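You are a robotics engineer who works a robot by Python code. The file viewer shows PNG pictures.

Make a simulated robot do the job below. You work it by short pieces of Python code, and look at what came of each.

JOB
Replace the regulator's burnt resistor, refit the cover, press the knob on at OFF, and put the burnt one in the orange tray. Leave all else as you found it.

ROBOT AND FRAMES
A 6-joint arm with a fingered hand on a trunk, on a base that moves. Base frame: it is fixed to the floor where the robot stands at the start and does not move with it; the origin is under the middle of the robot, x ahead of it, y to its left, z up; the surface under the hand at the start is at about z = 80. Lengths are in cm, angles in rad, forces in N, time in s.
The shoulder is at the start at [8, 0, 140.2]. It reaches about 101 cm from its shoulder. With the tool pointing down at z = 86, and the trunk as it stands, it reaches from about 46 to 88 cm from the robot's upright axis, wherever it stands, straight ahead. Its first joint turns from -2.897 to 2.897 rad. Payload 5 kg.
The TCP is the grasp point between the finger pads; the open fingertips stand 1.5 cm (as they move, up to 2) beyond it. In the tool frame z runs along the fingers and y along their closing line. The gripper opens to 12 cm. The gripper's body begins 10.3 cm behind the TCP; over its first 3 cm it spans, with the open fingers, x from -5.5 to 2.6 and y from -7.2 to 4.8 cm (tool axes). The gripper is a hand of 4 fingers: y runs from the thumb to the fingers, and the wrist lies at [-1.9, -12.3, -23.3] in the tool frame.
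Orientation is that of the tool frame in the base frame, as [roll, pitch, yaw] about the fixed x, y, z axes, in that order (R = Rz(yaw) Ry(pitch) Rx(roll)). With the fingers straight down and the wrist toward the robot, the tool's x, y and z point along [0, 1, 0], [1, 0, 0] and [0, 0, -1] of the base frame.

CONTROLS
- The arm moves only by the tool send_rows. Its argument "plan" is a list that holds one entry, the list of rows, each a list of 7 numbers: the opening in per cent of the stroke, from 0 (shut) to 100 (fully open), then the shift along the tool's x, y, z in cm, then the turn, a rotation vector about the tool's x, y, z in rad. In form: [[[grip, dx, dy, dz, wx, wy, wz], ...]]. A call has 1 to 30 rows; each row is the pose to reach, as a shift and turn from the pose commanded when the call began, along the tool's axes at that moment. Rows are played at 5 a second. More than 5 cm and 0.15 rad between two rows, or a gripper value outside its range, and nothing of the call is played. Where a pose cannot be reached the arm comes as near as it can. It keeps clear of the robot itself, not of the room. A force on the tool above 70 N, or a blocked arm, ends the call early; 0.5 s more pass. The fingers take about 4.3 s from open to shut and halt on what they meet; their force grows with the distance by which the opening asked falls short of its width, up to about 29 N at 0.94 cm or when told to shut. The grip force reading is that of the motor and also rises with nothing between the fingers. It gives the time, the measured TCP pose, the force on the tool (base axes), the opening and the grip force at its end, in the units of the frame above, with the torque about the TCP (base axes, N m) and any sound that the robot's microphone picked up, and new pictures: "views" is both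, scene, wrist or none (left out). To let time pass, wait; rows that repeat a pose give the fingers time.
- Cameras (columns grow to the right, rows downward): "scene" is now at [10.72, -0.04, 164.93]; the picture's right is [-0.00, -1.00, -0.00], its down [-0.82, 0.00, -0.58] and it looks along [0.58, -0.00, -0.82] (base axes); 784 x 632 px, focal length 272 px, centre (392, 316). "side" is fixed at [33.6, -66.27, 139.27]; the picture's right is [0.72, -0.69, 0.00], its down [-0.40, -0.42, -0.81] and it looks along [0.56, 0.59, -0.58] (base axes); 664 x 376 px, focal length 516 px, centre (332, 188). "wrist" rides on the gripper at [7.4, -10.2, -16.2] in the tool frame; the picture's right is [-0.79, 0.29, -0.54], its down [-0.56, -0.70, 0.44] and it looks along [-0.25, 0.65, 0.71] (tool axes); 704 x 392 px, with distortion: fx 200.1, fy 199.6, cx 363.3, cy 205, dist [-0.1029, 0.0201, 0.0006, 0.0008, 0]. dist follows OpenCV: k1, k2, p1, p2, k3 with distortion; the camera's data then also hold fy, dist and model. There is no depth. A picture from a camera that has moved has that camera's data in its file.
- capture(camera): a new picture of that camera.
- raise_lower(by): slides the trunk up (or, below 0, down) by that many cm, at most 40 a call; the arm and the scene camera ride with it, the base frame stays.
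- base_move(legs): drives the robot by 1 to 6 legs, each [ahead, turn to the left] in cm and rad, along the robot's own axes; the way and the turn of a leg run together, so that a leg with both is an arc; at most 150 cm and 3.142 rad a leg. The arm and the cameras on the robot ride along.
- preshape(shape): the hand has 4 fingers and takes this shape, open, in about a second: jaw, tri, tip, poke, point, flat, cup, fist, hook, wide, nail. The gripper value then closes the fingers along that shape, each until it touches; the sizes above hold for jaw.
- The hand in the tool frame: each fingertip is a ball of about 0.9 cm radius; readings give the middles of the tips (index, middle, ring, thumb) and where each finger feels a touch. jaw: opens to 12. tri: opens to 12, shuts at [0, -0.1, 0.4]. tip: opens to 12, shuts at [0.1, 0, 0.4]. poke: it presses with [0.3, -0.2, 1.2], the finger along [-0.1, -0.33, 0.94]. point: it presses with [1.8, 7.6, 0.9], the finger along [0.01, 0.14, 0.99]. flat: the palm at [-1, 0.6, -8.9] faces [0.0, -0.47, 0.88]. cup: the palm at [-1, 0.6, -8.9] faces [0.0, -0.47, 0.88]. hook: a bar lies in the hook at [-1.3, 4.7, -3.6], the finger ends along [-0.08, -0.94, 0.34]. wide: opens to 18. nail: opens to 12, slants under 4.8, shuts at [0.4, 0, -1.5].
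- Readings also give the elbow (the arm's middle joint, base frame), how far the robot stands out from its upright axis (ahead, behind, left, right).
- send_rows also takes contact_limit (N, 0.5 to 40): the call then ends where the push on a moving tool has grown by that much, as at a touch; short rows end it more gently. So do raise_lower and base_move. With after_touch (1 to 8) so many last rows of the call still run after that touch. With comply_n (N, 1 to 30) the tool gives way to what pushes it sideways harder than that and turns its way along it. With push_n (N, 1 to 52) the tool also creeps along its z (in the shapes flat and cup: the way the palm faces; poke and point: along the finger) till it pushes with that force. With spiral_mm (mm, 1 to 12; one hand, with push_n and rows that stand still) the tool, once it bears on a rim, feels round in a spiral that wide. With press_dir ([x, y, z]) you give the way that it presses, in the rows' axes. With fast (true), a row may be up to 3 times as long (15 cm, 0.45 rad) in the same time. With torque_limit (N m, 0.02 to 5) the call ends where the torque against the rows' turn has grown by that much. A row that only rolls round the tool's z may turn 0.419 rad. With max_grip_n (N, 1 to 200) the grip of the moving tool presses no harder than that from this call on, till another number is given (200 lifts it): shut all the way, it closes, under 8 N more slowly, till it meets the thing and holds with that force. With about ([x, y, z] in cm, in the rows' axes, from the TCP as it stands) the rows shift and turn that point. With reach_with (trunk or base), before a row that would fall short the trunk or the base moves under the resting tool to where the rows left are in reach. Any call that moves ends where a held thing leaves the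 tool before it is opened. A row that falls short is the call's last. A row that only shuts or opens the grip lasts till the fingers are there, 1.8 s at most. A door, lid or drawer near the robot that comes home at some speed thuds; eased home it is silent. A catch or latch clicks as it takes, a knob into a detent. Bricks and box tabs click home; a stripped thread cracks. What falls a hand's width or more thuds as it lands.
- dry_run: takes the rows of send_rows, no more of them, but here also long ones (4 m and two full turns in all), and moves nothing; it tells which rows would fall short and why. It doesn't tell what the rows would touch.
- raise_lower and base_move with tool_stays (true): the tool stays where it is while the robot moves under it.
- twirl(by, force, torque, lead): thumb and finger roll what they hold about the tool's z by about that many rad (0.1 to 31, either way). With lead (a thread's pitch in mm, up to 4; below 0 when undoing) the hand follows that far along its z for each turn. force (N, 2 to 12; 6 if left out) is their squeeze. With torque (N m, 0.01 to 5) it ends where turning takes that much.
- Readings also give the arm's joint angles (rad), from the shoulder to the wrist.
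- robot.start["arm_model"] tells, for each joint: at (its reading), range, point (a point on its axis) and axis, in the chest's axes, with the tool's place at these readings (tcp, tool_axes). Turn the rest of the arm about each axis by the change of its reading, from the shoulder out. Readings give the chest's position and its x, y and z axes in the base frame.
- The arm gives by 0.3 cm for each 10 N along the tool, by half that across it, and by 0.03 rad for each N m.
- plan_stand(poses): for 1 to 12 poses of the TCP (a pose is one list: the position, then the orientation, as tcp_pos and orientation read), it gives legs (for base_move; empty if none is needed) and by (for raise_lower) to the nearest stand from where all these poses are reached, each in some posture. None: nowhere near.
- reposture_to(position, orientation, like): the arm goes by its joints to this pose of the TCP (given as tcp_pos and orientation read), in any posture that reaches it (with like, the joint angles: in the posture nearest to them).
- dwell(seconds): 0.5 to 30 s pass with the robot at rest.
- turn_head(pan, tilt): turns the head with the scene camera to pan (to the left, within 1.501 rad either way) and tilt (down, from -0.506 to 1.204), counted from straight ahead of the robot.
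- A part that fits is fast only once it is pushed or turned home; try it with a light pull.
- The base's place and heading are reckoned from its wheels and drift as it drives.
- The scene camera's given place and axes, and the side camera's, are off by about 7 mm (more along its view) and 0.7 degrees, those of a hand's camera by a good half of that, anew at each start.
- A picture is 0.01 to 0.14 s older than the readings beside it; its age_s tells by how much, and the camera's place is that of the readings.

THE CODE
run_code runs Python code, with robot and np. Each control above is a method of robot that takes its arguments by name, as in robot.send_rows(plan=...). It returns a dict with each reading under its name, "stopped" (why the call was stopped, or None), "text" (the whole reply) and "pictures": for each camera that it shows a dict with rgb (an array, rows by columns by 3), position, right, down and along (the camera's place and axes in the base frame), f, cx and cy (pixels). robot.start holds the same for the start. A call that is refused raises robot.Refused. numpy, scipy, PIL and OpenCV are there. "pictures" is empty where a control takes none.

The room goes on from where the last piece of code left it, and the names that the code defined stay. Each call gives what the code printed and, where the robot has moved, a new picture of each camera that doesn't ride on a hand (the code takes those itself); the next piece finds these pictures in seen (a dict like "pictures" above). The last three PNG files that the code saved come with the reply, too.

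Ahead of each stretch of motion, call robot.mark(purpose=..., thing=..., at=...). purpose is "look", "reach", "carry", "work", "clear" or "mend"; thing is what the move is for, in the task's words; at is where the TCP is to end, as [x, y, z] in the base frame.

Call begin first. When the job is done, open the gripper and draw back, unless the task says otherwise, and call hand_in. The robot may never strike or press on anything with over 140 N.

Request:
begin()

```text
The code runs in /workdir/runs/start0.
time: 0.0
tcp_pos: [70.3, -13.01, 104.34]
orientation: [3.141, 0.001, 1.571]
ft_force: [0.3, 0.5, -0.1]
wrist_torque: [-0.02, -0.01, 0.01]
gripper_width: 11.96
finger_force: 0.1
shape: jaw
fingertips: [[0.76, 6.8, 0.39], [-1.45, 6.88, 0.5], [-3.58, 6.93, 0.05], [0.0, -6.83, 0.25]]
joint angles: [0.293, 0.55, 0.0, 1.766, 0.176, -1.689, -0.215]
elbow: [31.59, -7.01, 107.38]
trunk travel left (down, up): [-68.1, 15.9]
robot x, y, heading: [-0.05, 0.05, -0.003]
stands out: [79.4, 29.6, 33.8, 33.8]
chest position: [-0.04, -0.08, 140.25]
chest axes: [[1.0, 0.0, -0.0001], [0.0, 1.0, 0.0001], [0.0001, -0.0001, 1.0]]
head pan, tilt: [-0.003, 0.955]
at 0 s; pictures: scene, side
```

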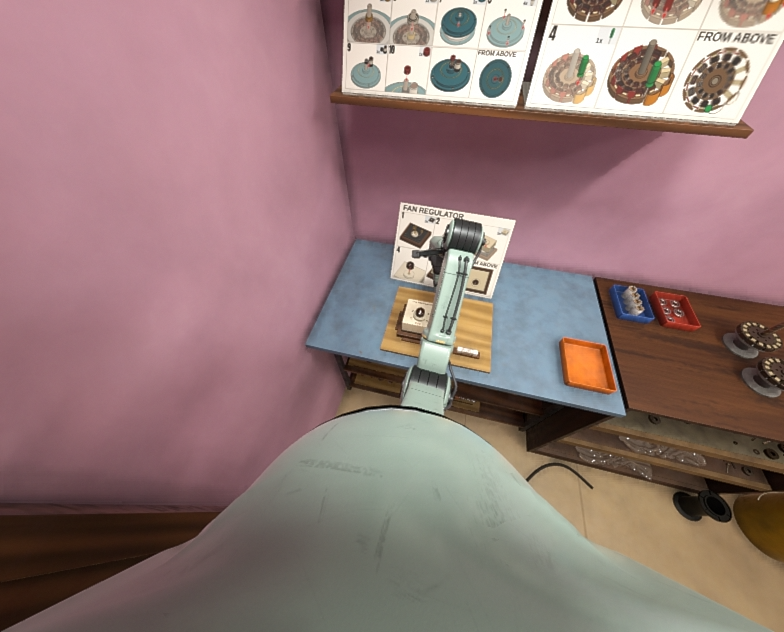

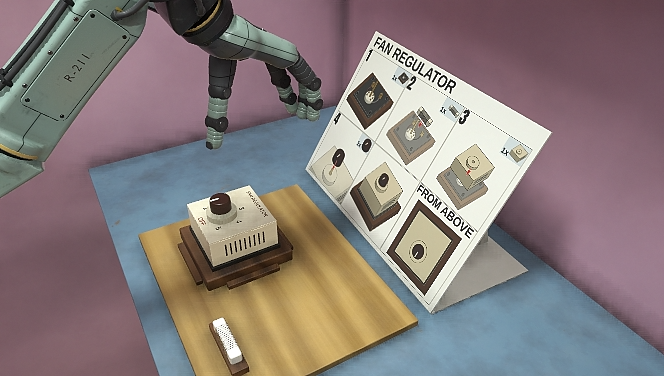

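```python
from PIL import Image
import cv2
print(robot.start.keys())
print(robot.start['arm_model'])
def save(p,name,box=None,s=1):
    im=Image.fromarray(p['rgb'] if isinstance(p,dict) else p)
    if box: im=im.crop(box)
    if s!=1: im=im.resize((int(im.width*s),int(im.height*s)),Image.BICUBIC)
    im.save(name)
w=robot.capture(camera='wrist')
print(w['text'])
W0=w['pictures']['wrist']
print({k:v for k,v in W0.items() if k!='rgb'})
SD0=robot.start['pictures']['side'];SC0=robot.start['pictures']['scene']
print({k:v for k,v in SD0.items() if k!='rgb'})
save(W0,'w.png',s=2)
save(SD0,'a.png',(290,20,570,320),4)
save(SD0,'b.png',(150,160,330,376),5)
```

```text
dict_keys(['stopped', 'text', 'time', 'tcp_pos', 'orientation', 'ft_force', 'wrist_torque', 'gripper_width', 'finger_force', 'shape', 'fingertips', 'joint angles', 'elbow', 'trunk travel left (down, up)', 'robot x, y, heading', 'stands out', 'chest position', 'chest axes', 'head pan, tilt', 'pictures', 'arm_model'])
{'at': [0.29304, 0.54995, 0.0, 1.76662, 0.17593, -1.69, -0.21537], 'range': [[-2.86234, 2.86234], [-1.15192, 2.16421], [0.0, 0.0], [0.03491, 2.56563], [-2.86234, 2.86234], [-2.00713, 2.00713], [-3.00197, 3.00197]], 'point': [[7.99, 0.01, 10.51], [7.99, 0.01, 0.01], [14.1, -1.84, -10.4], [31.52, -7.1, -32.67], [41.68, -10.16, -28.13], [57.93, -15.07, -12.45], [62.15, -15.07, -18.04]], 'axis': [[0.0001, -0.0001, -1.0], [-0.2889, -0.9574, 0.0], [0.0, 0.0, 0.0], [-0.2889, -0.9574, 0.0], [0.7031, -0.2122, 0.6787], [-0.1708, -0.9769, -0.1285], [0.6018, -0.0002, -0.7986]], 'slides': [False, False, False, False, False, False, False], 'tcp': [70.23, -13.13, -35.75], 'tool_axes': [[0.0002, 1.0, -0.0001], [1.0, -0.0002, 0.0], [0.0, -0.0001, -1.0]]}
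taken
{'position': array([ 59.99,  -5.77, 120.63]), 'right': array([ 0.2891, -0.7894,  0.5416]), 'down': array([-0.6998, -0.5603, -0.4431]), 'along': array([ 0.6533, -0.2509, -0.7144]), 'f': 200.1, 'cx': 363.3, 'cy': 205.0, 'fy': 199.6, 'dist': array([-0.1029,  0.0201,  0.0006,  0.0008,  0.    ]), 'model': 'radial', 'age_s': 0.035}
{'position': array([ 33.6 , -66.27, 139.27]), 'right': array([ 0.7227, -0.6912,  0.    ]), 'down': array([-0.404 , -0.4224, -0.8114]), 'along': array([ 0.5608,  0.5864, -0.5845]), 'f': 516.5, 'cx': 332.0, 'cy': 188.0, 'age_s': 0.065}
at 0 s; pictures: w.png, a.png, b.png
```

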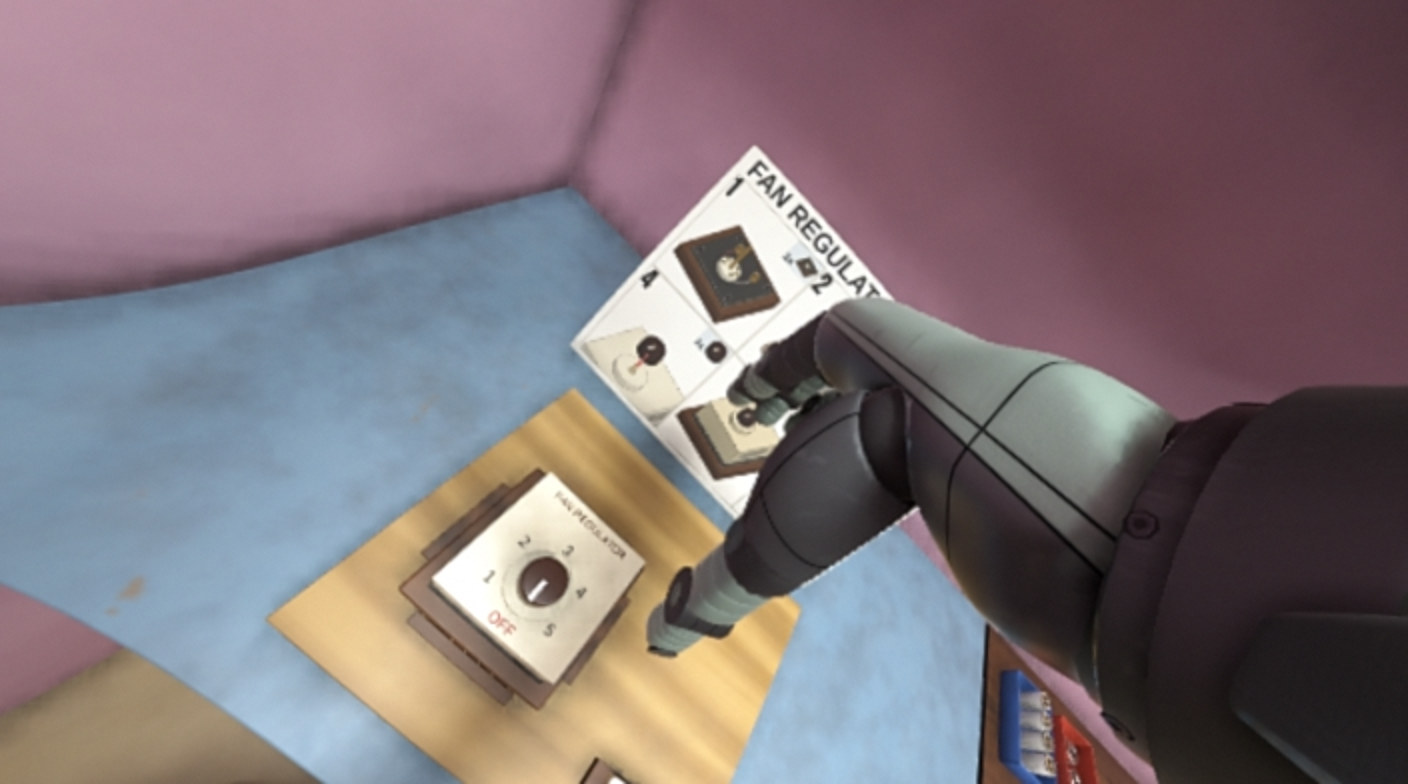

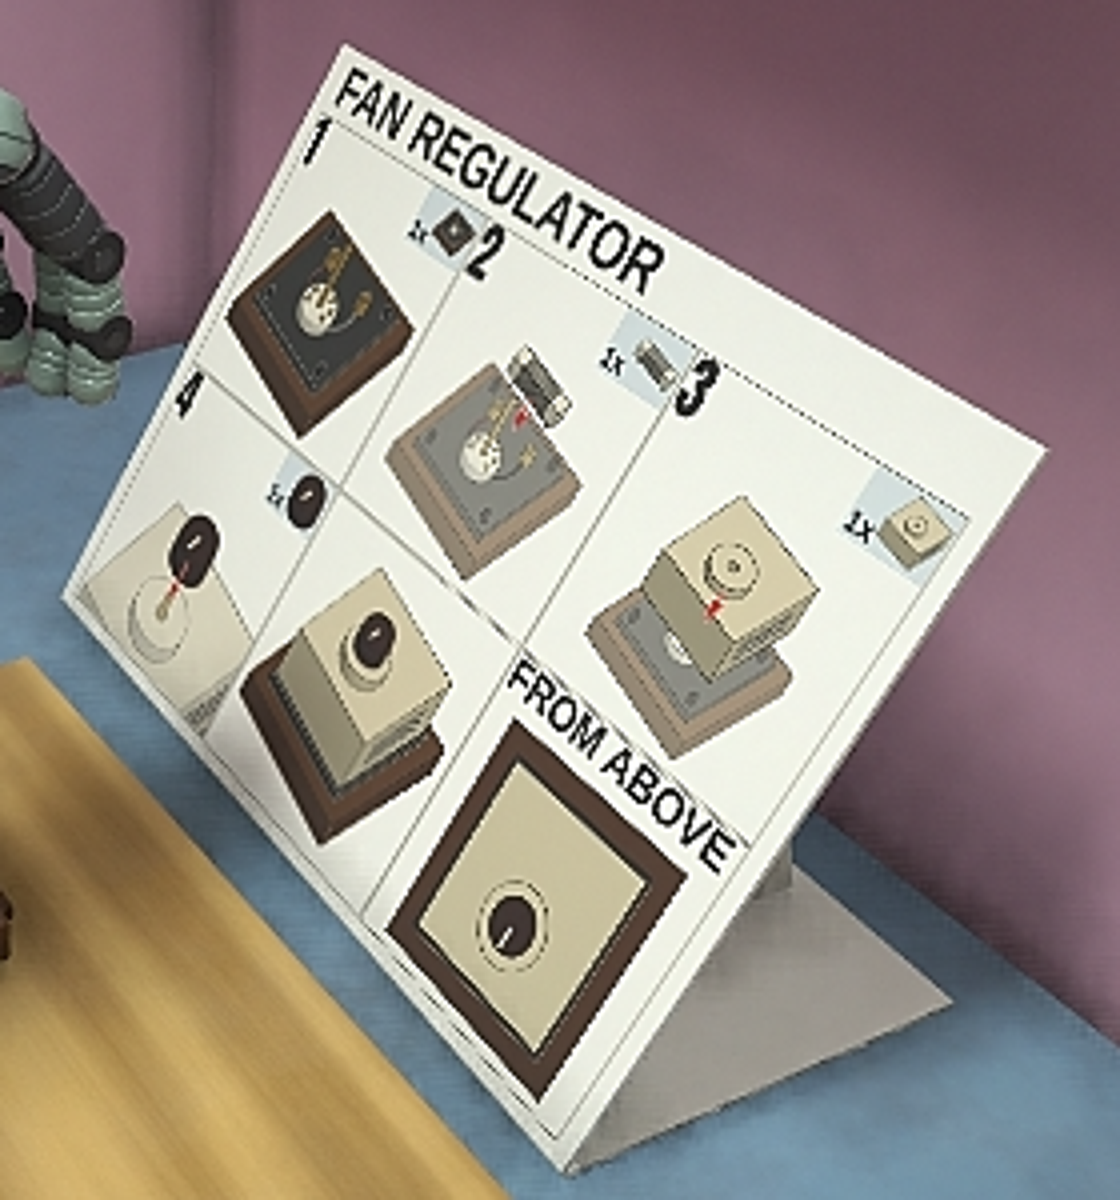

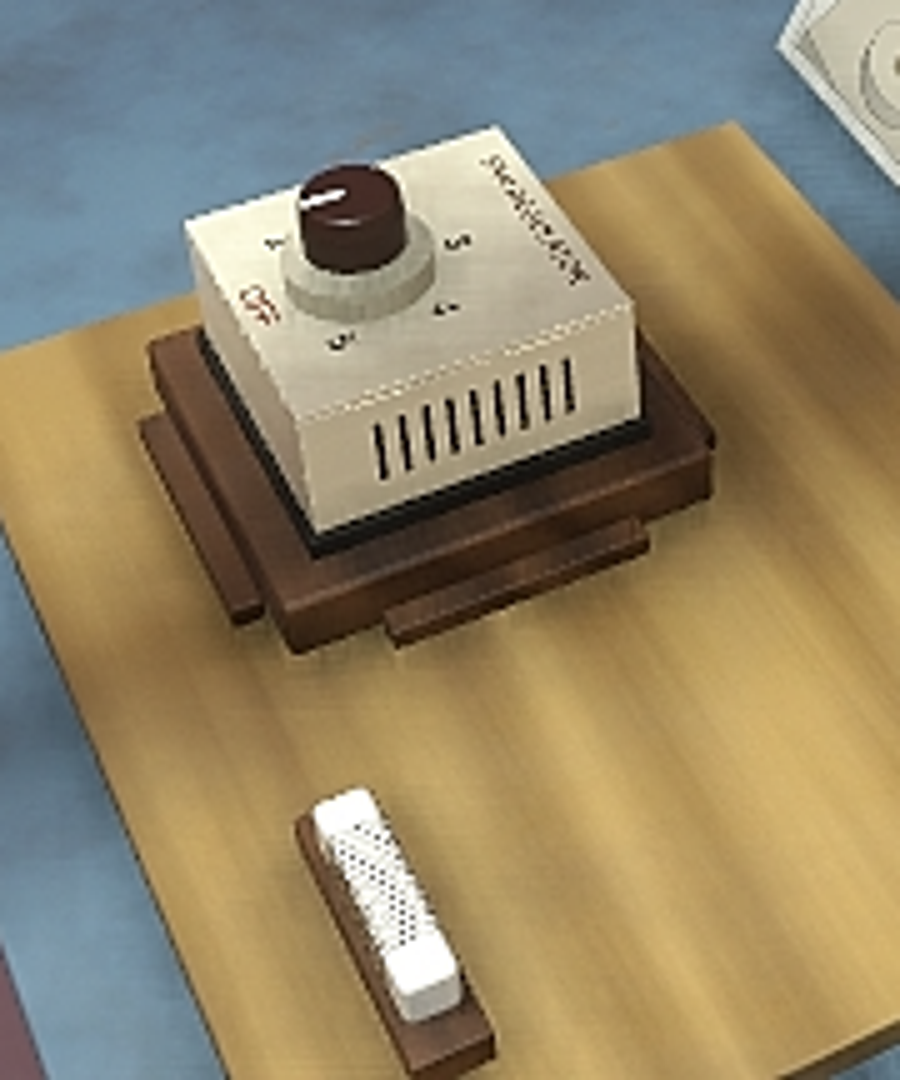

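```python
from PIL import ImageDraw
from scipy.spatial.transform import Rotation as Rot
from scipy.optimize import least_squares
np.set_printoptions(precision=3,suppress=True)
def zoom(p,name,box,s=8,pts=None,grid=10,lines=None,gain=1):
    a=p['rgb'] if isinstance(p,dict) else p
    if gain!=1: a=(255*(a/255.)**(1/gain)).astype(np.uint8)
    im=Image.fromarray(a).crop(box)
    im=im.resize((im.width*s,im.height*s),Image.BICUBIC)
    d=ImageDraw.Draw(im)
    X=lambda u:(u-box[0]+0.5)*s; Y=lambda v:(v-box[1]+0.5)*s
    if grid:
        for u in range((box[0]//grid+1)*grid,box[2],grid):
            d.line([(X(u),0),(X(u),8)],fill=(255,255,0)); d.text((X(u)+2,8),str(u),fill=(255,255,0))
        for v in range((box[1]//grid+1)*grid,box[3],grid):
            d.line([(0,Y(v)),(8,Y(v))],fill=(255,255,0)); d.text((10,Y(v)-5),str(v),fill=(255,255,0))
    if pts is not None:
        for u,v in pts: d.ellipse([X(u)-2,Y(v)-2,X(u)+2,Y(v)+2],fill=(0,255,0))
    if lines is not None:
        for L in lines: d.line([(X(u),Y(v)) for u,v in L],fill=(0,255,255),width=1)
    im.save(name)
def proj(p,P):
    P=np.atleast_2d(np.array(P,float))-p['position']
    z=P@p['along'];x=P@p['right']/z;y=P@p['down']/z
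    if 'dist' in p and p['dist'] is not None:
        k1,k2,p1,p2,k3=p['dist'];r2=x*x+y*y;k=1+k1*r2+k2*r2**2+k3*r2**3
        x,y=x*k+2*p1*x*y+p2*(r2+2*x*x),y*k+p1*(r2+2*y*y)+2*p2*x*y
    return np.c_[p['cx']+p['f']*x,p['cy']+p.get('fy',p['f'])*y]
def ray(p,uv):
    x=(uv[0]-p['cx'])/p['f'];y=(uv[1]-p['cy'])/p.get('fy',p['f'])
    if 'dist' in p and p['dist'] is not None:
        k1,k2,p1,p2,k3=p['dist'];x0,y0=x,y
        for i in range(50):
            r2=x*x+y*y;k=1+k1*r2+k2*r2**2+k3*r2**3
            x,y=(x0-2*p1*x*y-p2*(r2+2*x*x))/k,(y0-p1*(r2+2*y*y)-2*p2*x*y)/k
    d=p['along']+x*p['right']+y*p['down'];return d/np.linalg.norm(d)
def onz(p,uv,z):
    d=ray(p,uv);return p['position']+d*(z-p['position'][2])/d[2]
def tri(*obs):
    A=np.zeros((3,3));b=np.zeros(3)
    for p,uv in obs:
        d=ray(p,uv);M=np.eye(3)-np.outer(d,d);A+=M;b+=M@p['position']
    P=np.linalg.solve(A,b)
    return P,[np.round(proj(p,P)[0]-uv,1) for p,uv in obs]
zoom(W0,'w.png',(190,220,340,392),7)
zoom(SC0,'a.png',(375,275,505,380),9)
zoom(SD0,'b.png',(170,175,305,300),8)
```

```text
at 0 s; pictures: w.png, a.png, b.png
```

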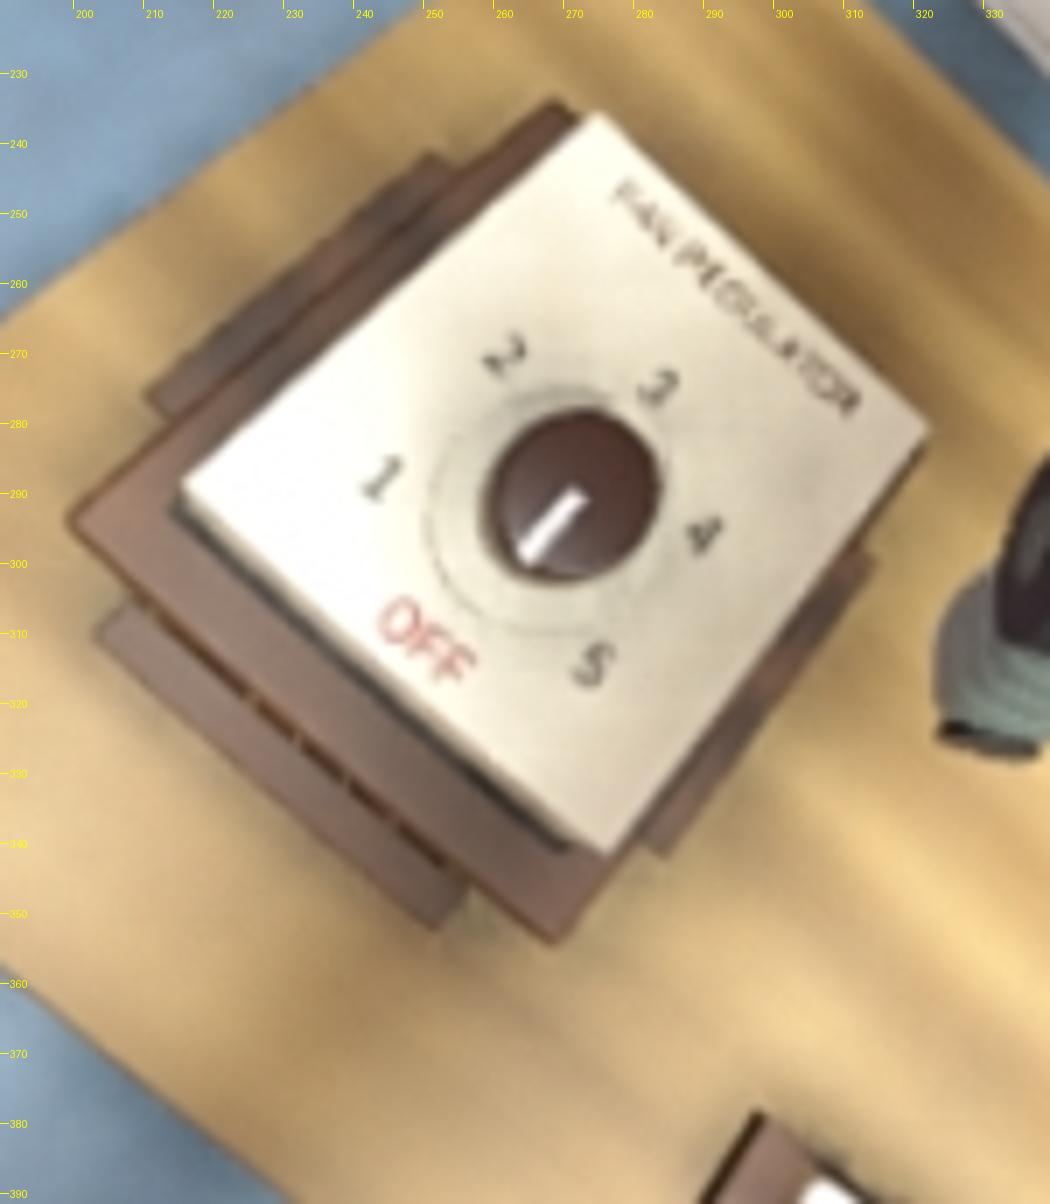

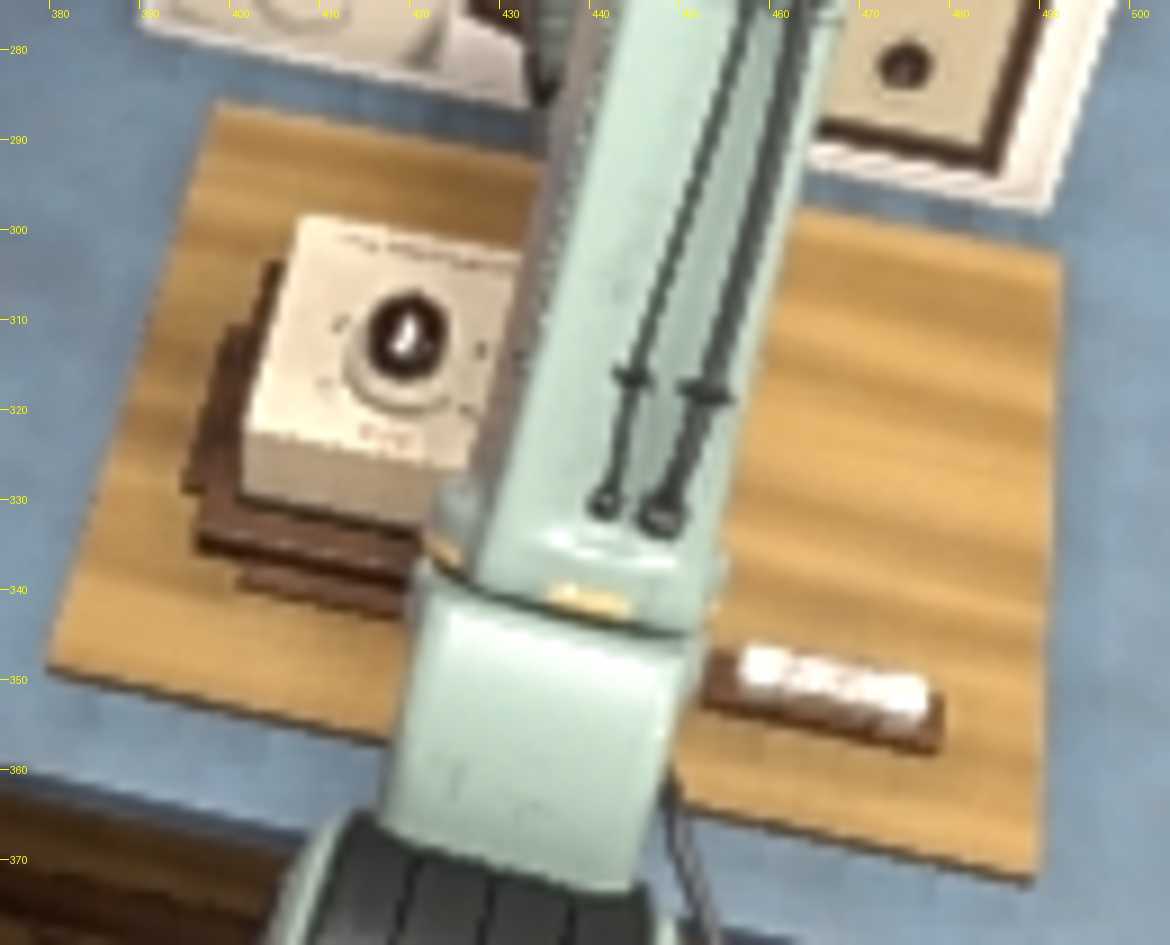

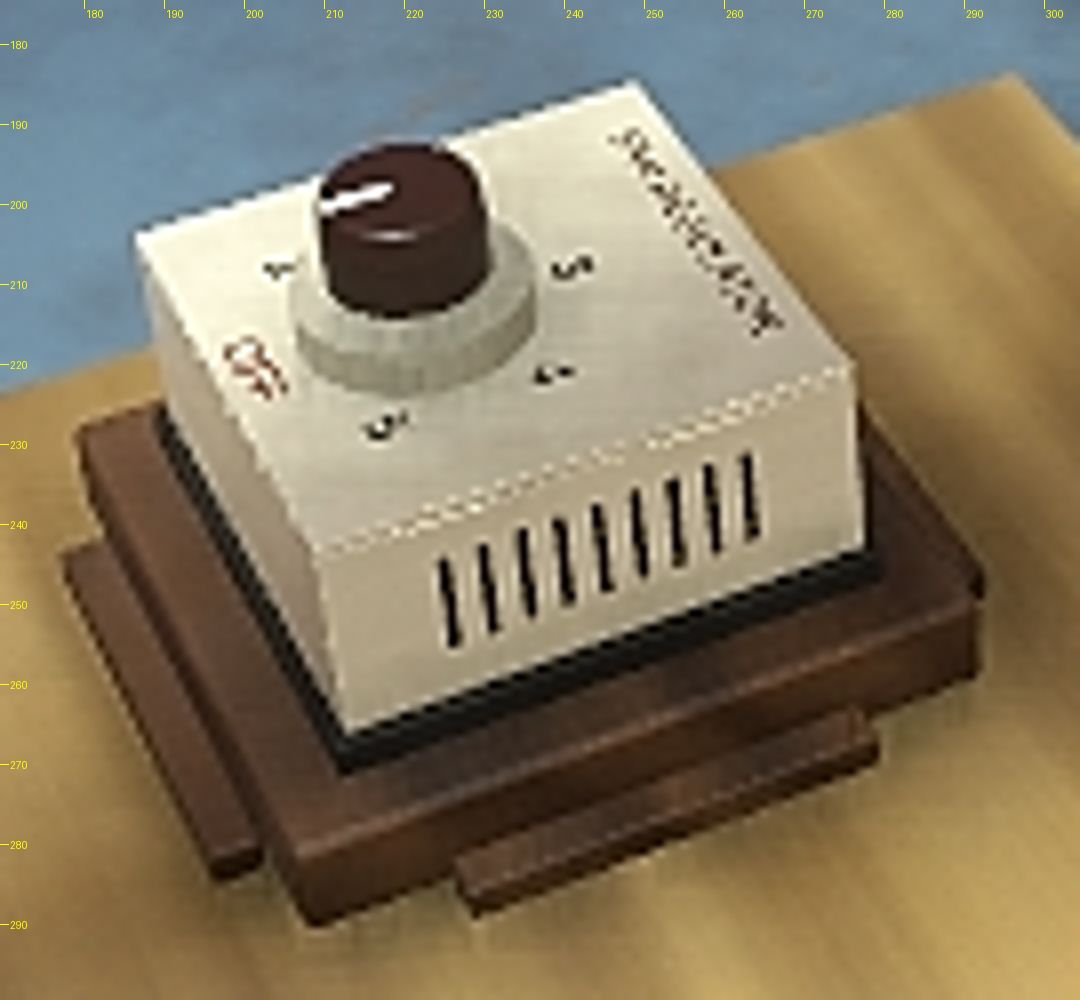

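```python
O={
'cNL':dict(w=(215.4,288.8),d=(186.4,204.0),s=(401.5,322.1)),
'cFL':dict(w=(274.8,235.2),d=(248.8,184.5),s=(407.7,298.3)),
'cFR':dict(w=(322.6,280.9),d=(276.5,220.1)),
'cNR':dict(w=(276.1,341.6),d=(209.5,243.6)),
'knob':dict(w=(272.0,289.8),d=(219.8,198),s=(419.8,311)),
'wNL':dict(w=(198.9,293.8),d=(178.9,228.5)),
'wNR':dict(w=(268.8,354.8),d=(207.4,281.8)),
'bFL':dict(w=(286,193.5),d=(296.4,183.6),s=(398.5,285.6)),
'bNL':dict(w=(133.5,309.5),d=(138,235),s=(379.7,348.4)),
'bFR':dict(w=(400.5,302.5),d=(418,321),s=(492.7,302.9)),
}
C=dict(w=W0,d=SD0,s=SC0)
for k,o in O.items():
    print(k,*tri(*[(C[c],np.array(uv)) for c,uv in o.items()]))
    print('    w+d',*tri(*[(C[c],np.array(uv)) for c,uv in o.items() if c!='s']))
zoom(SD0,'b.png',(195,305,265,376),14)
zoom(SC0,'a.png',(480,260,700,430),5,grid=20)
zoom(SD0,'w.png',(335,60,475,175),8)
```

```text
cNL [62.151 -3.059 88.96 ] [array([0. , 3.3]), array([1.2, 0.2]), array([-1. , -0.6])]
    w+d [62.315 -2.725 88.787] [array([-1.5,  1. ]), array([ 1.2, -0.3])]
cFL [72.462 -5.496 88.986] [array([0.9, 2.5]), array([0.4, 0.1]), array([-1. , -0.6])]
    w+d [72.727 -5.126 88.751] [array([-0.5,  0.4]), array([ 0.5, -0.3])]
cFR [ 70.294 -15.536  88.501] [array([-0.3,  0.3]), array([ 0.3, -0.2])]
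    w+d [ 70.294 -15.536  88.501] [array([-0.3,  0.3]), array([ 0.3, -0.2])]
cNR [ 59.959 -12.983  88.429] [array([-1.2,  1.1]), array([ 1.2, -0.4])]
    w+d [ 59.959 -12.983  88.429] [array([-1.2,  1.1]), array([ 1.2, -0.4])]
knob [64.759 -9.092 91.919] [array([0.8, 3.2]), array([0.6, 1. ]), array([-1.2, -1. ])]
    w+d [64.972 -8.768 91.878] [array([-0.6,  0.5]), array([ 0.6, -0.3])]
wNL [61.131 -0.703 83.121] [array([-2. ,  1.2]), array([ 1.7, -0.3])]
    w+d [61.131 -0.703 83.121] [array([-2. ,  1.2]), array([ 1.7, -0.3])]
wNR [ 57.986 -14.125  82.768] [array([-1.3,  1.3]), array([ 1.5, -0.4])]
    w+d [ 57.986 -14.125  82.768] [array([-1.3,  1.3]), array([ 1.5, -0.4])]
bFL [85.071 -2.385 81.496] [array([2.1, 2. ]), array([-0.3, -0.3]), array([-1.3, -0.3])]
    w+d [85.686 -1.697 80.776] [array([ 0., -0.]), array([-0.1,  0. ])]
bNL [56.126  4.496 81.424] [array([-1.3,  4.4]), array([ 2.3, -0.3]), array([-1.1, -0.3])]
    w+d [56.235  5.046 80.957] [array([-3.5,  1.7]), array([ 2. , -0.1])]
bFR [ 76.999 -39.455  80.044] [array([1. , 2.2]), array([ 2.7, -0.2]), array([-1.8, -0.1])]
    w+d [ 77.212 -39.072  79.771] [array([-0.7,  0.9]), array([ 1.4, -1.3])]
at 0 s; pictures: b.png, a.png, w.png
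```

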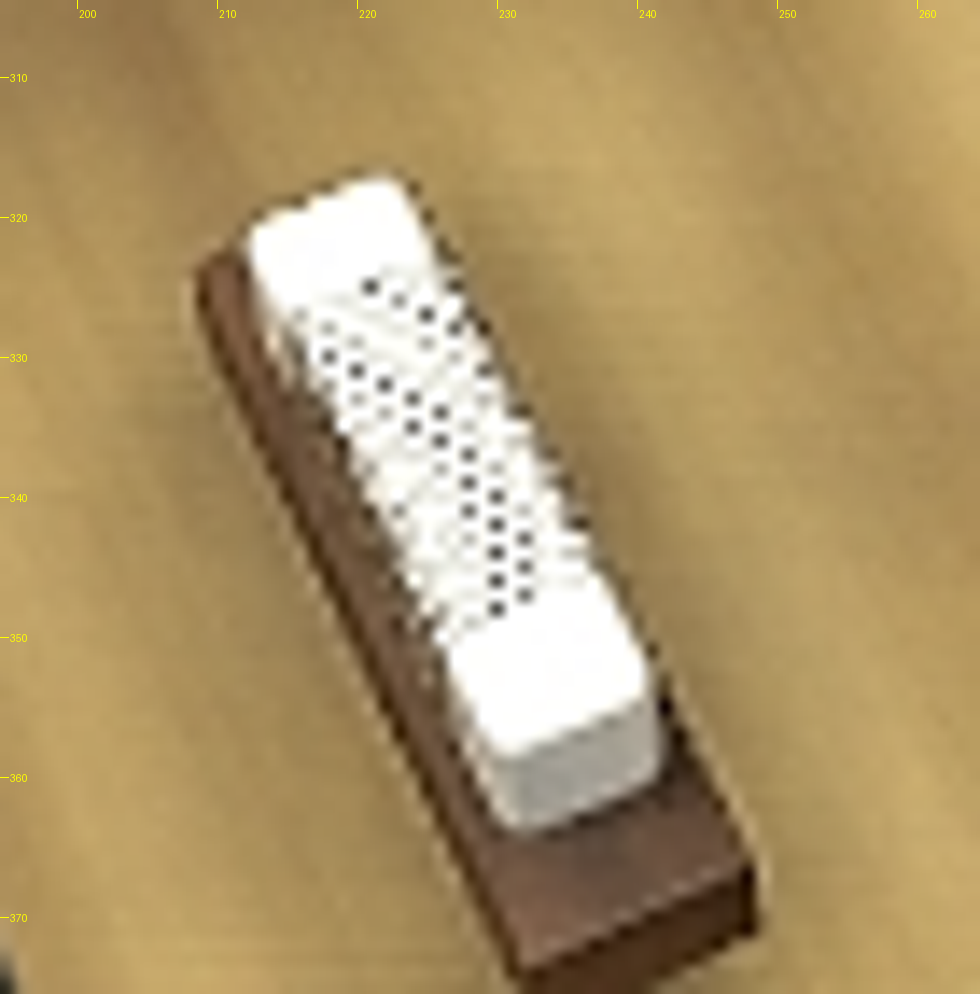

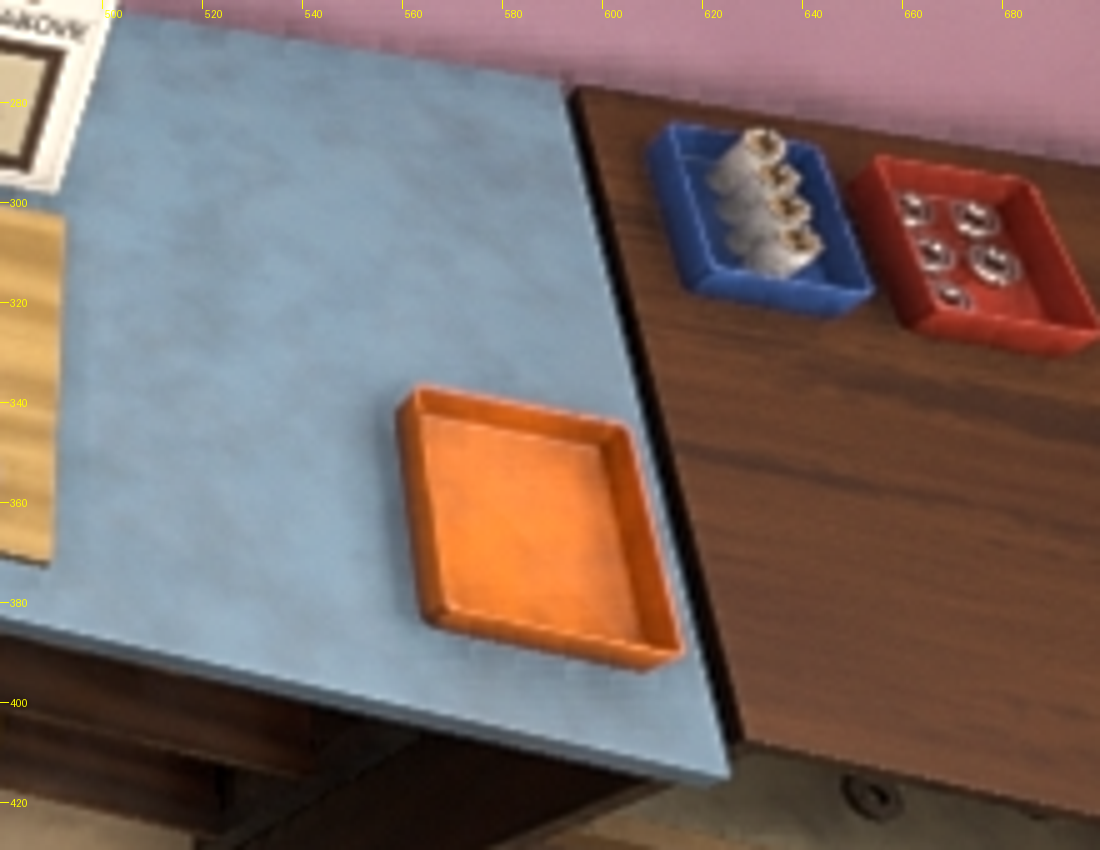

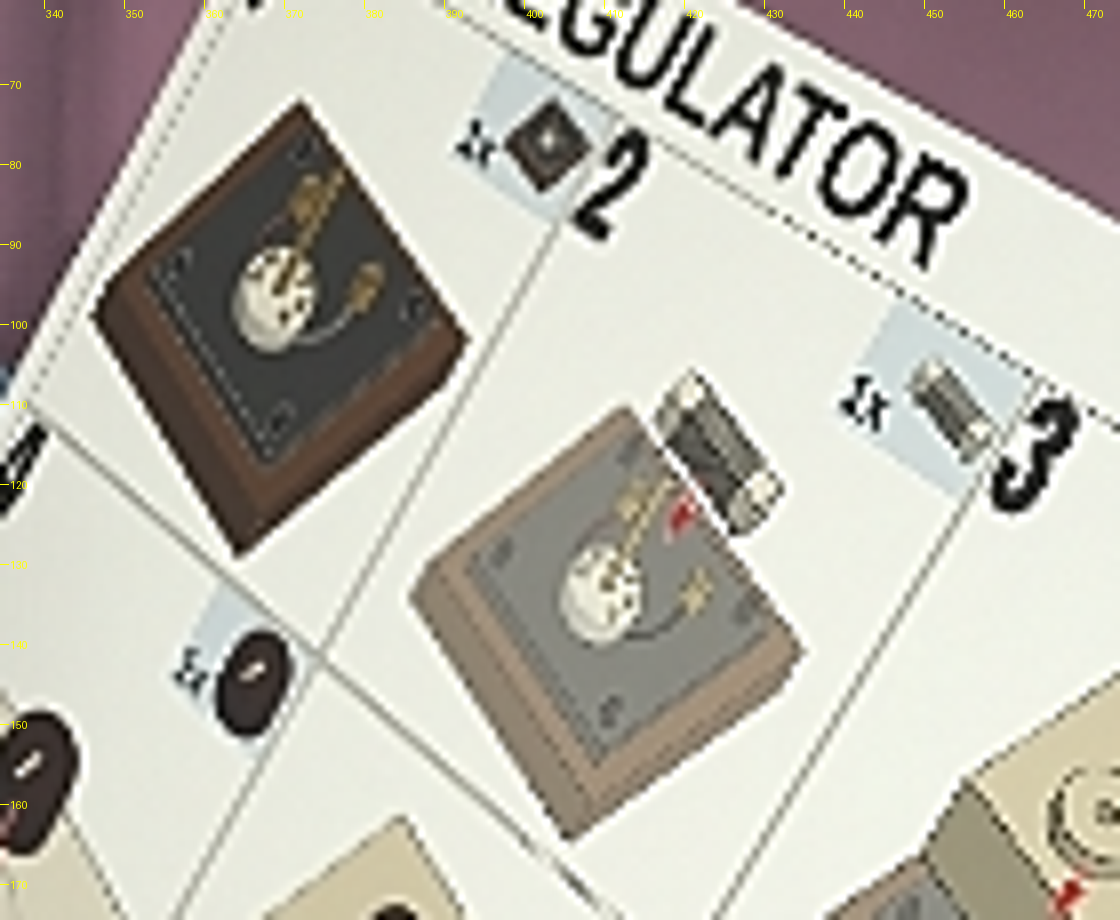

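```python
def RofO(o): return Rot.from_euler('xyz',o).as_matrix()
def tipsW(r):
    R=RofO(r['orientation']);return np.array(r['tcp_pos'])+np.array(r['fingertips'])@R.T
T=tipsW(robot.start);print(T)
def ball(p,c,r=0.9):
    d=c-p['position'];d/=np.linalg.norm(d);a=np.cross(d,[0,0,1.]);a/=np.linalg.norm(a);b=np.cross(d,a)
    t=np.linspace(0,2*np.pi,40);return proj(p,c+r*(np.outer(np.cos(t),a)+np.outer(np.sin(t),b)))
zoom(SD0,'a.png',(190,50,335,160),8,lines=[ball(SD0,c) for c in T])
zoom(W0,'w.png',(300,150,440,345),6,lines=[ball(W0,c) for c in T])
for uv in [(562.5,336.5),(605,344),(616,390),(567,381)]: print(onz(SC0,uv,82.5))
print(tri((SD0,(216.8,319)),(SC0,(457,348.3))),tri((SD0,(235.6,356.3)),(SC0,(477.5,351.3))))
```

```text
[[ 77.1   -12.249 103.953]
 [ 77.181 -14.459 103.846]
 [ 77.231 -16.589 104.298]
 [ 63.47  -13.012 104.086]]
[ 59.949 -60.375  82.5  ]
[ 56.884 -73.997  82.5  ]
[ 40.529 -69.961  82.5  ]
[ 43.512 -55.79   82.5  ]
(array([ 54.408, -22.033,  84.12 ]), [array([ 0.3, -0.4]), array([0.1, 0.2])]) (array([ 52.971, -28.681,  84.222]), [array([ 1.3, -1.9]), array([0.2, 0.8])])
at 0 s; pictures: a.png, w.png
```

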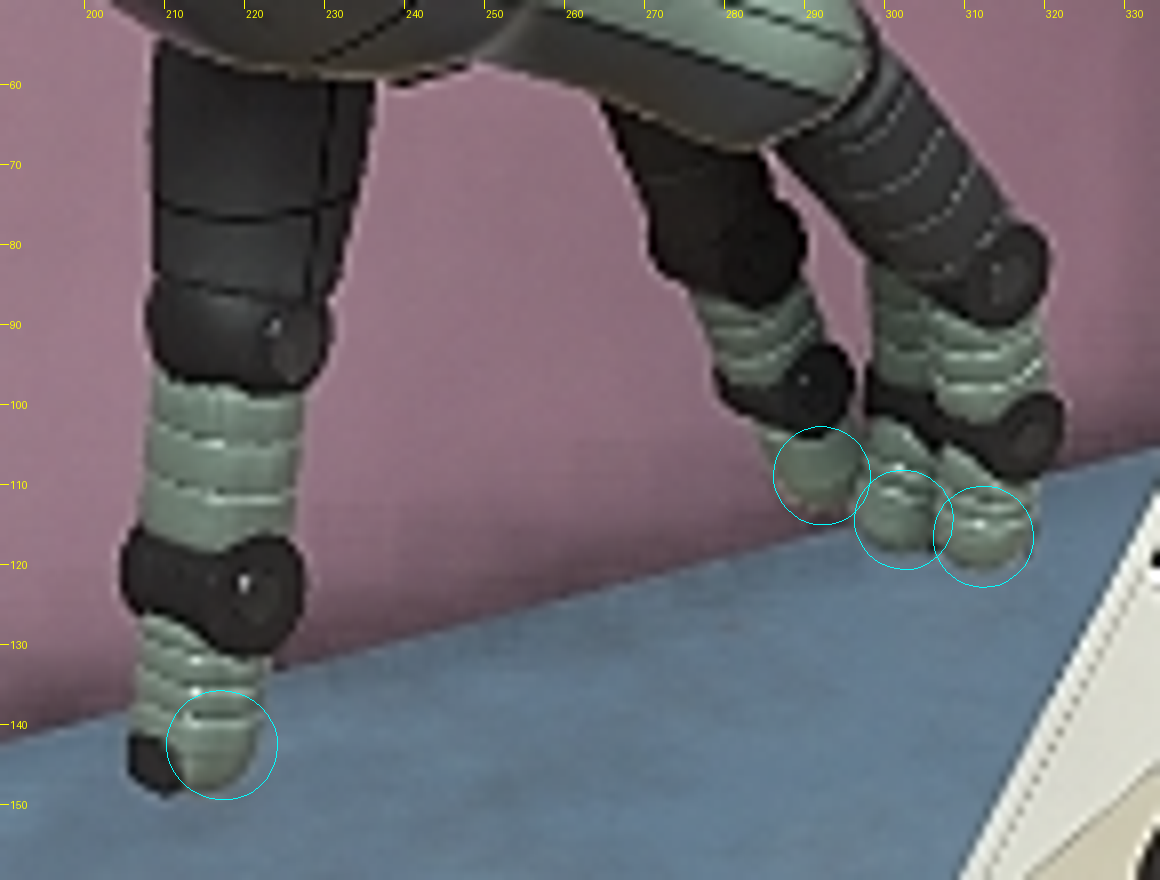

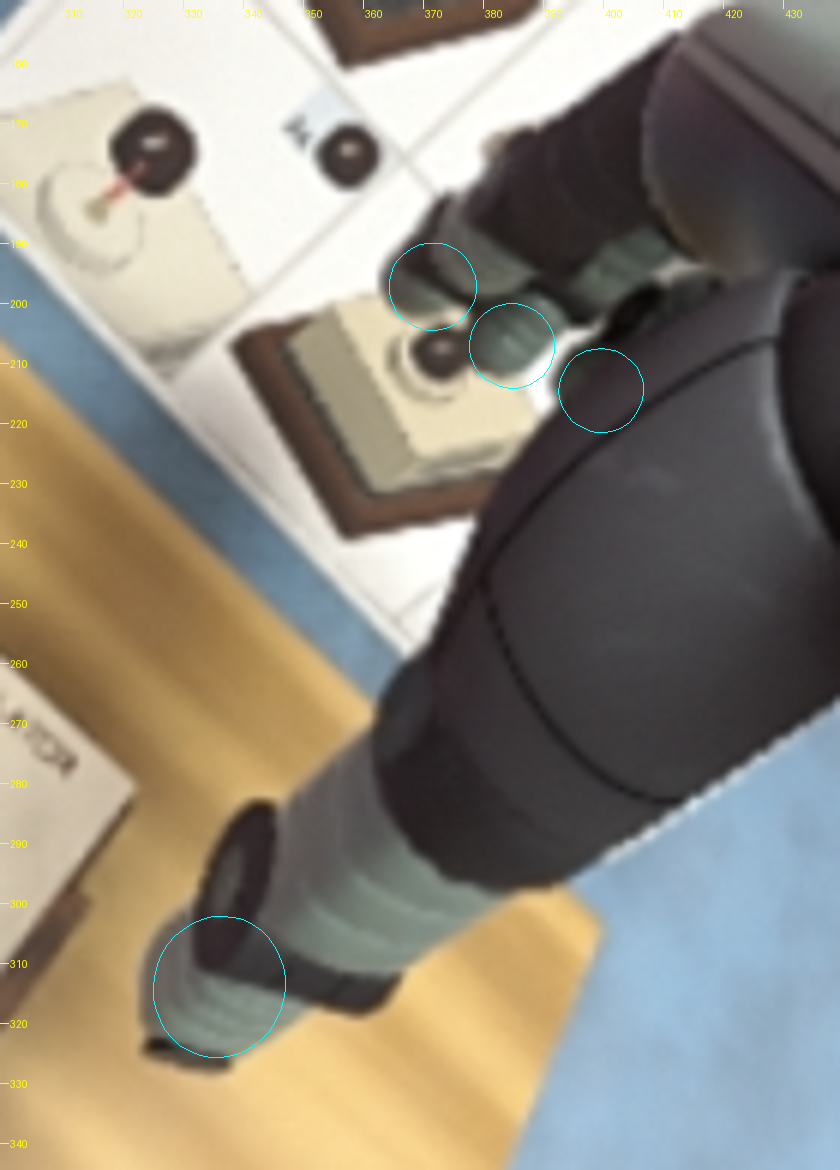

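```python
from scipy.spatial.transform import Slerp
LOG=[];PICS={}
def Rdown(yaw): # yaw = direction of tool y in base
    y=np.array([np.cos(yaw),np.sin(yaw),0]);z=np.array([0,0,-1.]);return np.c_[np.cross(y,z),y,z]
class S: pass
S.p=np.array(robot.start['tcp_pos'],float);S.R=RofO(robot.start['orientation']);S.g=100.;S.r=robot.start
def show(r,full=False):
    S.r=r;LOG.append(r)
    if full: print(r['text']);return
    skip=('joint angles','elbow','trunk travel','robot x','stands out','chest','head pan')
    print(' | '.join(l for l in r['text'].split('\n') if not l.startswith(skip)))
def sync(r=None):
    r=r or S.r;S.p=np.array(r['tcp_pos'],float);S.R=RofO(r['orientation'])
def rows_of(poses):
    return [[float(g),*map(float,S.R.T@(np.array(p)-S.p)),*map(float,Rot.from_matrix(S.R.T@R).as_rotvec())] for p,R,g in poses]
def send(poses,**kw):
    r=robot.send_rows(plan=[rows_of(poses)],**kw);show(r)
    if r['stopped']: sync(r);S.g=poses[-1][2]
    else: S.p=np.array(poses[-1][0],float);S.R=poses[-1][1];S.g=poses[-1][2]
    return r
def path(wps,R=None,g=None,step=2.5,rad=3.0,n=None,gspan=(0,1),rspan=(0,1)):
    R=S.R if R is None else R; g=S.g if g is None else g
    P=[S.p]+[np.array(w,float) for w in wps];D=[P[0]]
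    for i in range(1,len(P)-1):
        a,b,c=P[i-1],P[i],P[i+1];la=np.linalg.norm(b-a);lc=np.linalg.norm(c-b);r=min(rad,la*.5,lc*.5)
        A=b+(a-b)/la*r;Cc=b+(c-b)/lc*r
        D+=[(1-t)**2*A+2*t*(1-t)*b+t*t*Cc for t in np.linspace(0,1,12)]
    D=np.array(D+[P[-1]]);s=np.r_[0,np.cumsum(np.linalg.norm(np.diff(D,axis=0),axis=1)+1e-9)]
    rv=Rot.from_matrix(S.R.T@R).as_rotvec()
    if n is None: n=int(min(30,max(2,np.ceil(s[-1]/step*1.3),np.ceil(np.linalg.norm(rv)/0.08/(rspan[1]-rspan[0])))))
    out=[]
    for k in range(1,n+1):
        t=k/n;u=0.4*t+0.6*(3*t*t-2*t**3)
        p=np.array([np.interp(u*s[-1],s,D[:,j]) for j in range(3)])
        ur=np.clip((u-rspan[0])/(rspan[1]-rspan[0]),0,1);ug=np.clip((u-gspan[0])/(gspan[1]-gspan[0]),0,1)
        out.append((p,S.R@Rot.from_rotvec(rv*ur).as_matrix(),S.g+(g-S.g)*ug))
    return out
def snap(name):
    PICS[name]={c:robot.capture(camera=c)['pictures'][c] for c in('wrist','side','scene')};PICS[name]['r']=S.r
    return PICS[name]
PICS['p0']=dict(wrist=W0,side=SD0,scene=SC0,r=robot.start)
YAW=np.radians(-13.3);RB=Rdown(YAW)
tgt=[64.8,-8.9,96.5]
print(robot.dry_run(plan=[rows_of([(tgt,RB,50),([64.8,-8.9,85],RB,50),([54,-25,83],RB,50),([68,-30,82],RB,50),([50,-65,83],Rdown(-0.8),50)])])['text'])
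robot.mark(purpose='reach',thing='knob',at=[64.8,-8.9,91.2])
show(robot.preshape(shape='tri'))
r=send(path([tgt],RB,50,n=10))
q=snap('p1');save(q['wrist'],'w.png',s=2)
```

```text
every row is in reach
fingertips at the last pose, as now bent (base frame): [[55.2, -69.4, 82.7], [53.7, -71.0, 82.6], [52.1, -72.5, 83.1], [45.1, -60.1, 82.9]]
time: 0.9 | tcp_pos: [70.29, -13.01, 104.35] | orientation: [3.141, 0.001, 1.571] | ft_force: [0.0, -0.1, 0.6] | wrist_torque: [-0.03, -0.01, -0.03] | gripper_width: 11.87 | finger_force: 0.0 | shape: tri | fingertips: [[1.14, 6.79, 0.38], [-1.09, 6.86, 0.52], [-3.27, -0.85, -6.3], [0.02, -7.02, 0.21]]
time: 3.4 | tcp_pos: [64.75, -9.1, 96.67] | orientation: [3.142, -0.001, 1.334] | ft_force: [0.0, 0.9, -0.3] | wrist_torque: [0.02, -0.03, 0.0] | gripper_width: 5.97 | finger_force: 0.0 | shape: tri | fingertips: [[1.11, 3.87, 0.4], [-1.24, 3.93, 0.55], [-3.29, -0.77, -6.62], [0.05, -3.91, 0.37]] | joints allow a turn about the tool's z of: [1.222, -1.571]
at 3 s; pictures: scene, side, w.png
```

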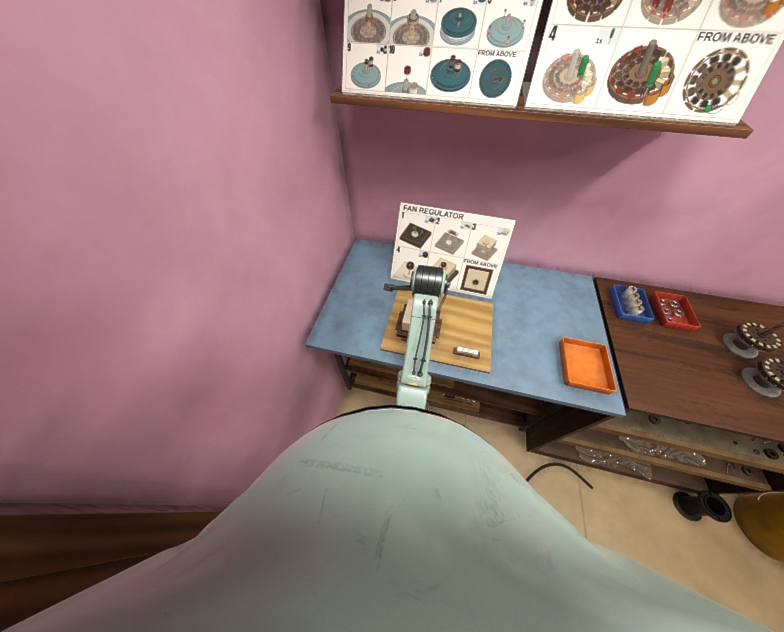

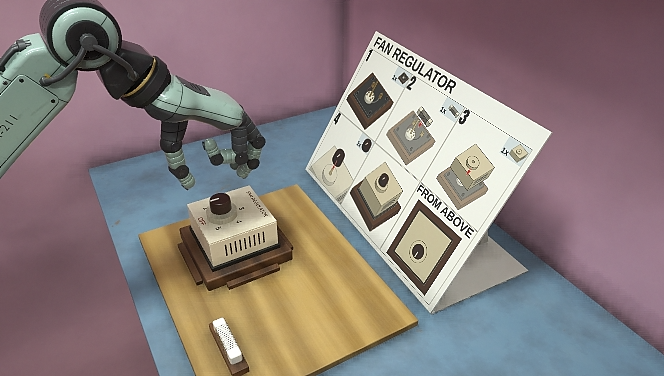

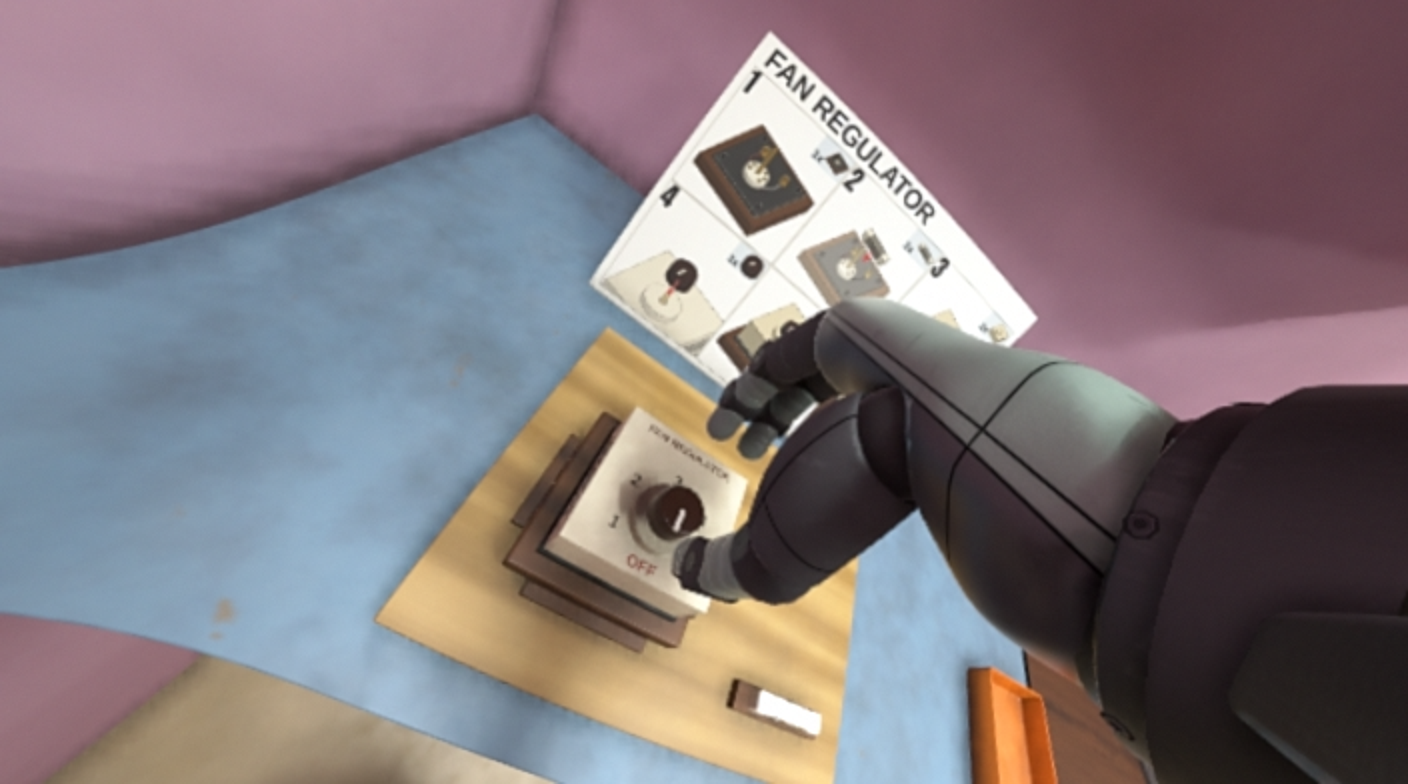

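```python
T=tipsW(S.r)
zoom(q['wrist'],'w.png',(240,190,400,335),8,lines=[ball(q['wrist'],c) for c in T[[0,1,3]]])
zoom(q['wrist'],'a.png',(350,325,430,385),12)
zoom(q['side'],'b.png',(165,130,275,225),10,lines=[ball(q['side'],c) for c in T])
for n in('p0','p1'):
    w=PICS[n]['wrist'];r=PICS[n]['r'];R=RofO(r['orientation'])
    print(R.T@(w['position']-r['tcp_pos']),R.T@w['right'],R.T@w['along'])
print(S.r['text'])
```

```text
[  7.226 -10.299 -16.303] [-0.79   0.289 -0.541] [-0.25   0.653  0.715]
[  7.404 -10.101 -16.118] [-0.79   0.289 -0.541] [-0.251  0.653  0.715]
time: 3.4
tcp_pos: [64.75, -9.1, 96.67]
orientation: [3.142, -0.001, 1.334]
ft_force: [0.0, 0.9, -0.3]
wrist_torque: [0.02, -0.03, 0.0]
gripper_width: 5.97
finger_force: 0.0
shape: tri
fingertips: [[1.11, 3.87, 0.4], [-1.24, 3.93, 0.55], [-3.29, -0.77, -6.62], [0.05, -3.91, 0.37]]
joint angles: [0.18, 0.298, 0.0, 1.923, -0.033, -1.578, 0.045]
elbow: [23.3, -2.76, 102.35]
joints allow a turn about the tool's z of: [1.222, -1.571]
trunk travel left (down, up): [-68.1, 15.9]
robot x, y, heading: [-0.05, 0.05, -0.003]
stands out: [72.5, 29.6, 33.8, 33.8]
chest position: [-0.06, -0.08, 140.25]
chest axes: [[1.0, 0.0, 0.0001], [0.0, 1.0, 0.0], [-0.0001, 0.0, 1.0]]
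head pan, tilt: [-0.003, 0.955]
at 3 s; pictures: w.png, a.png, b.png
```

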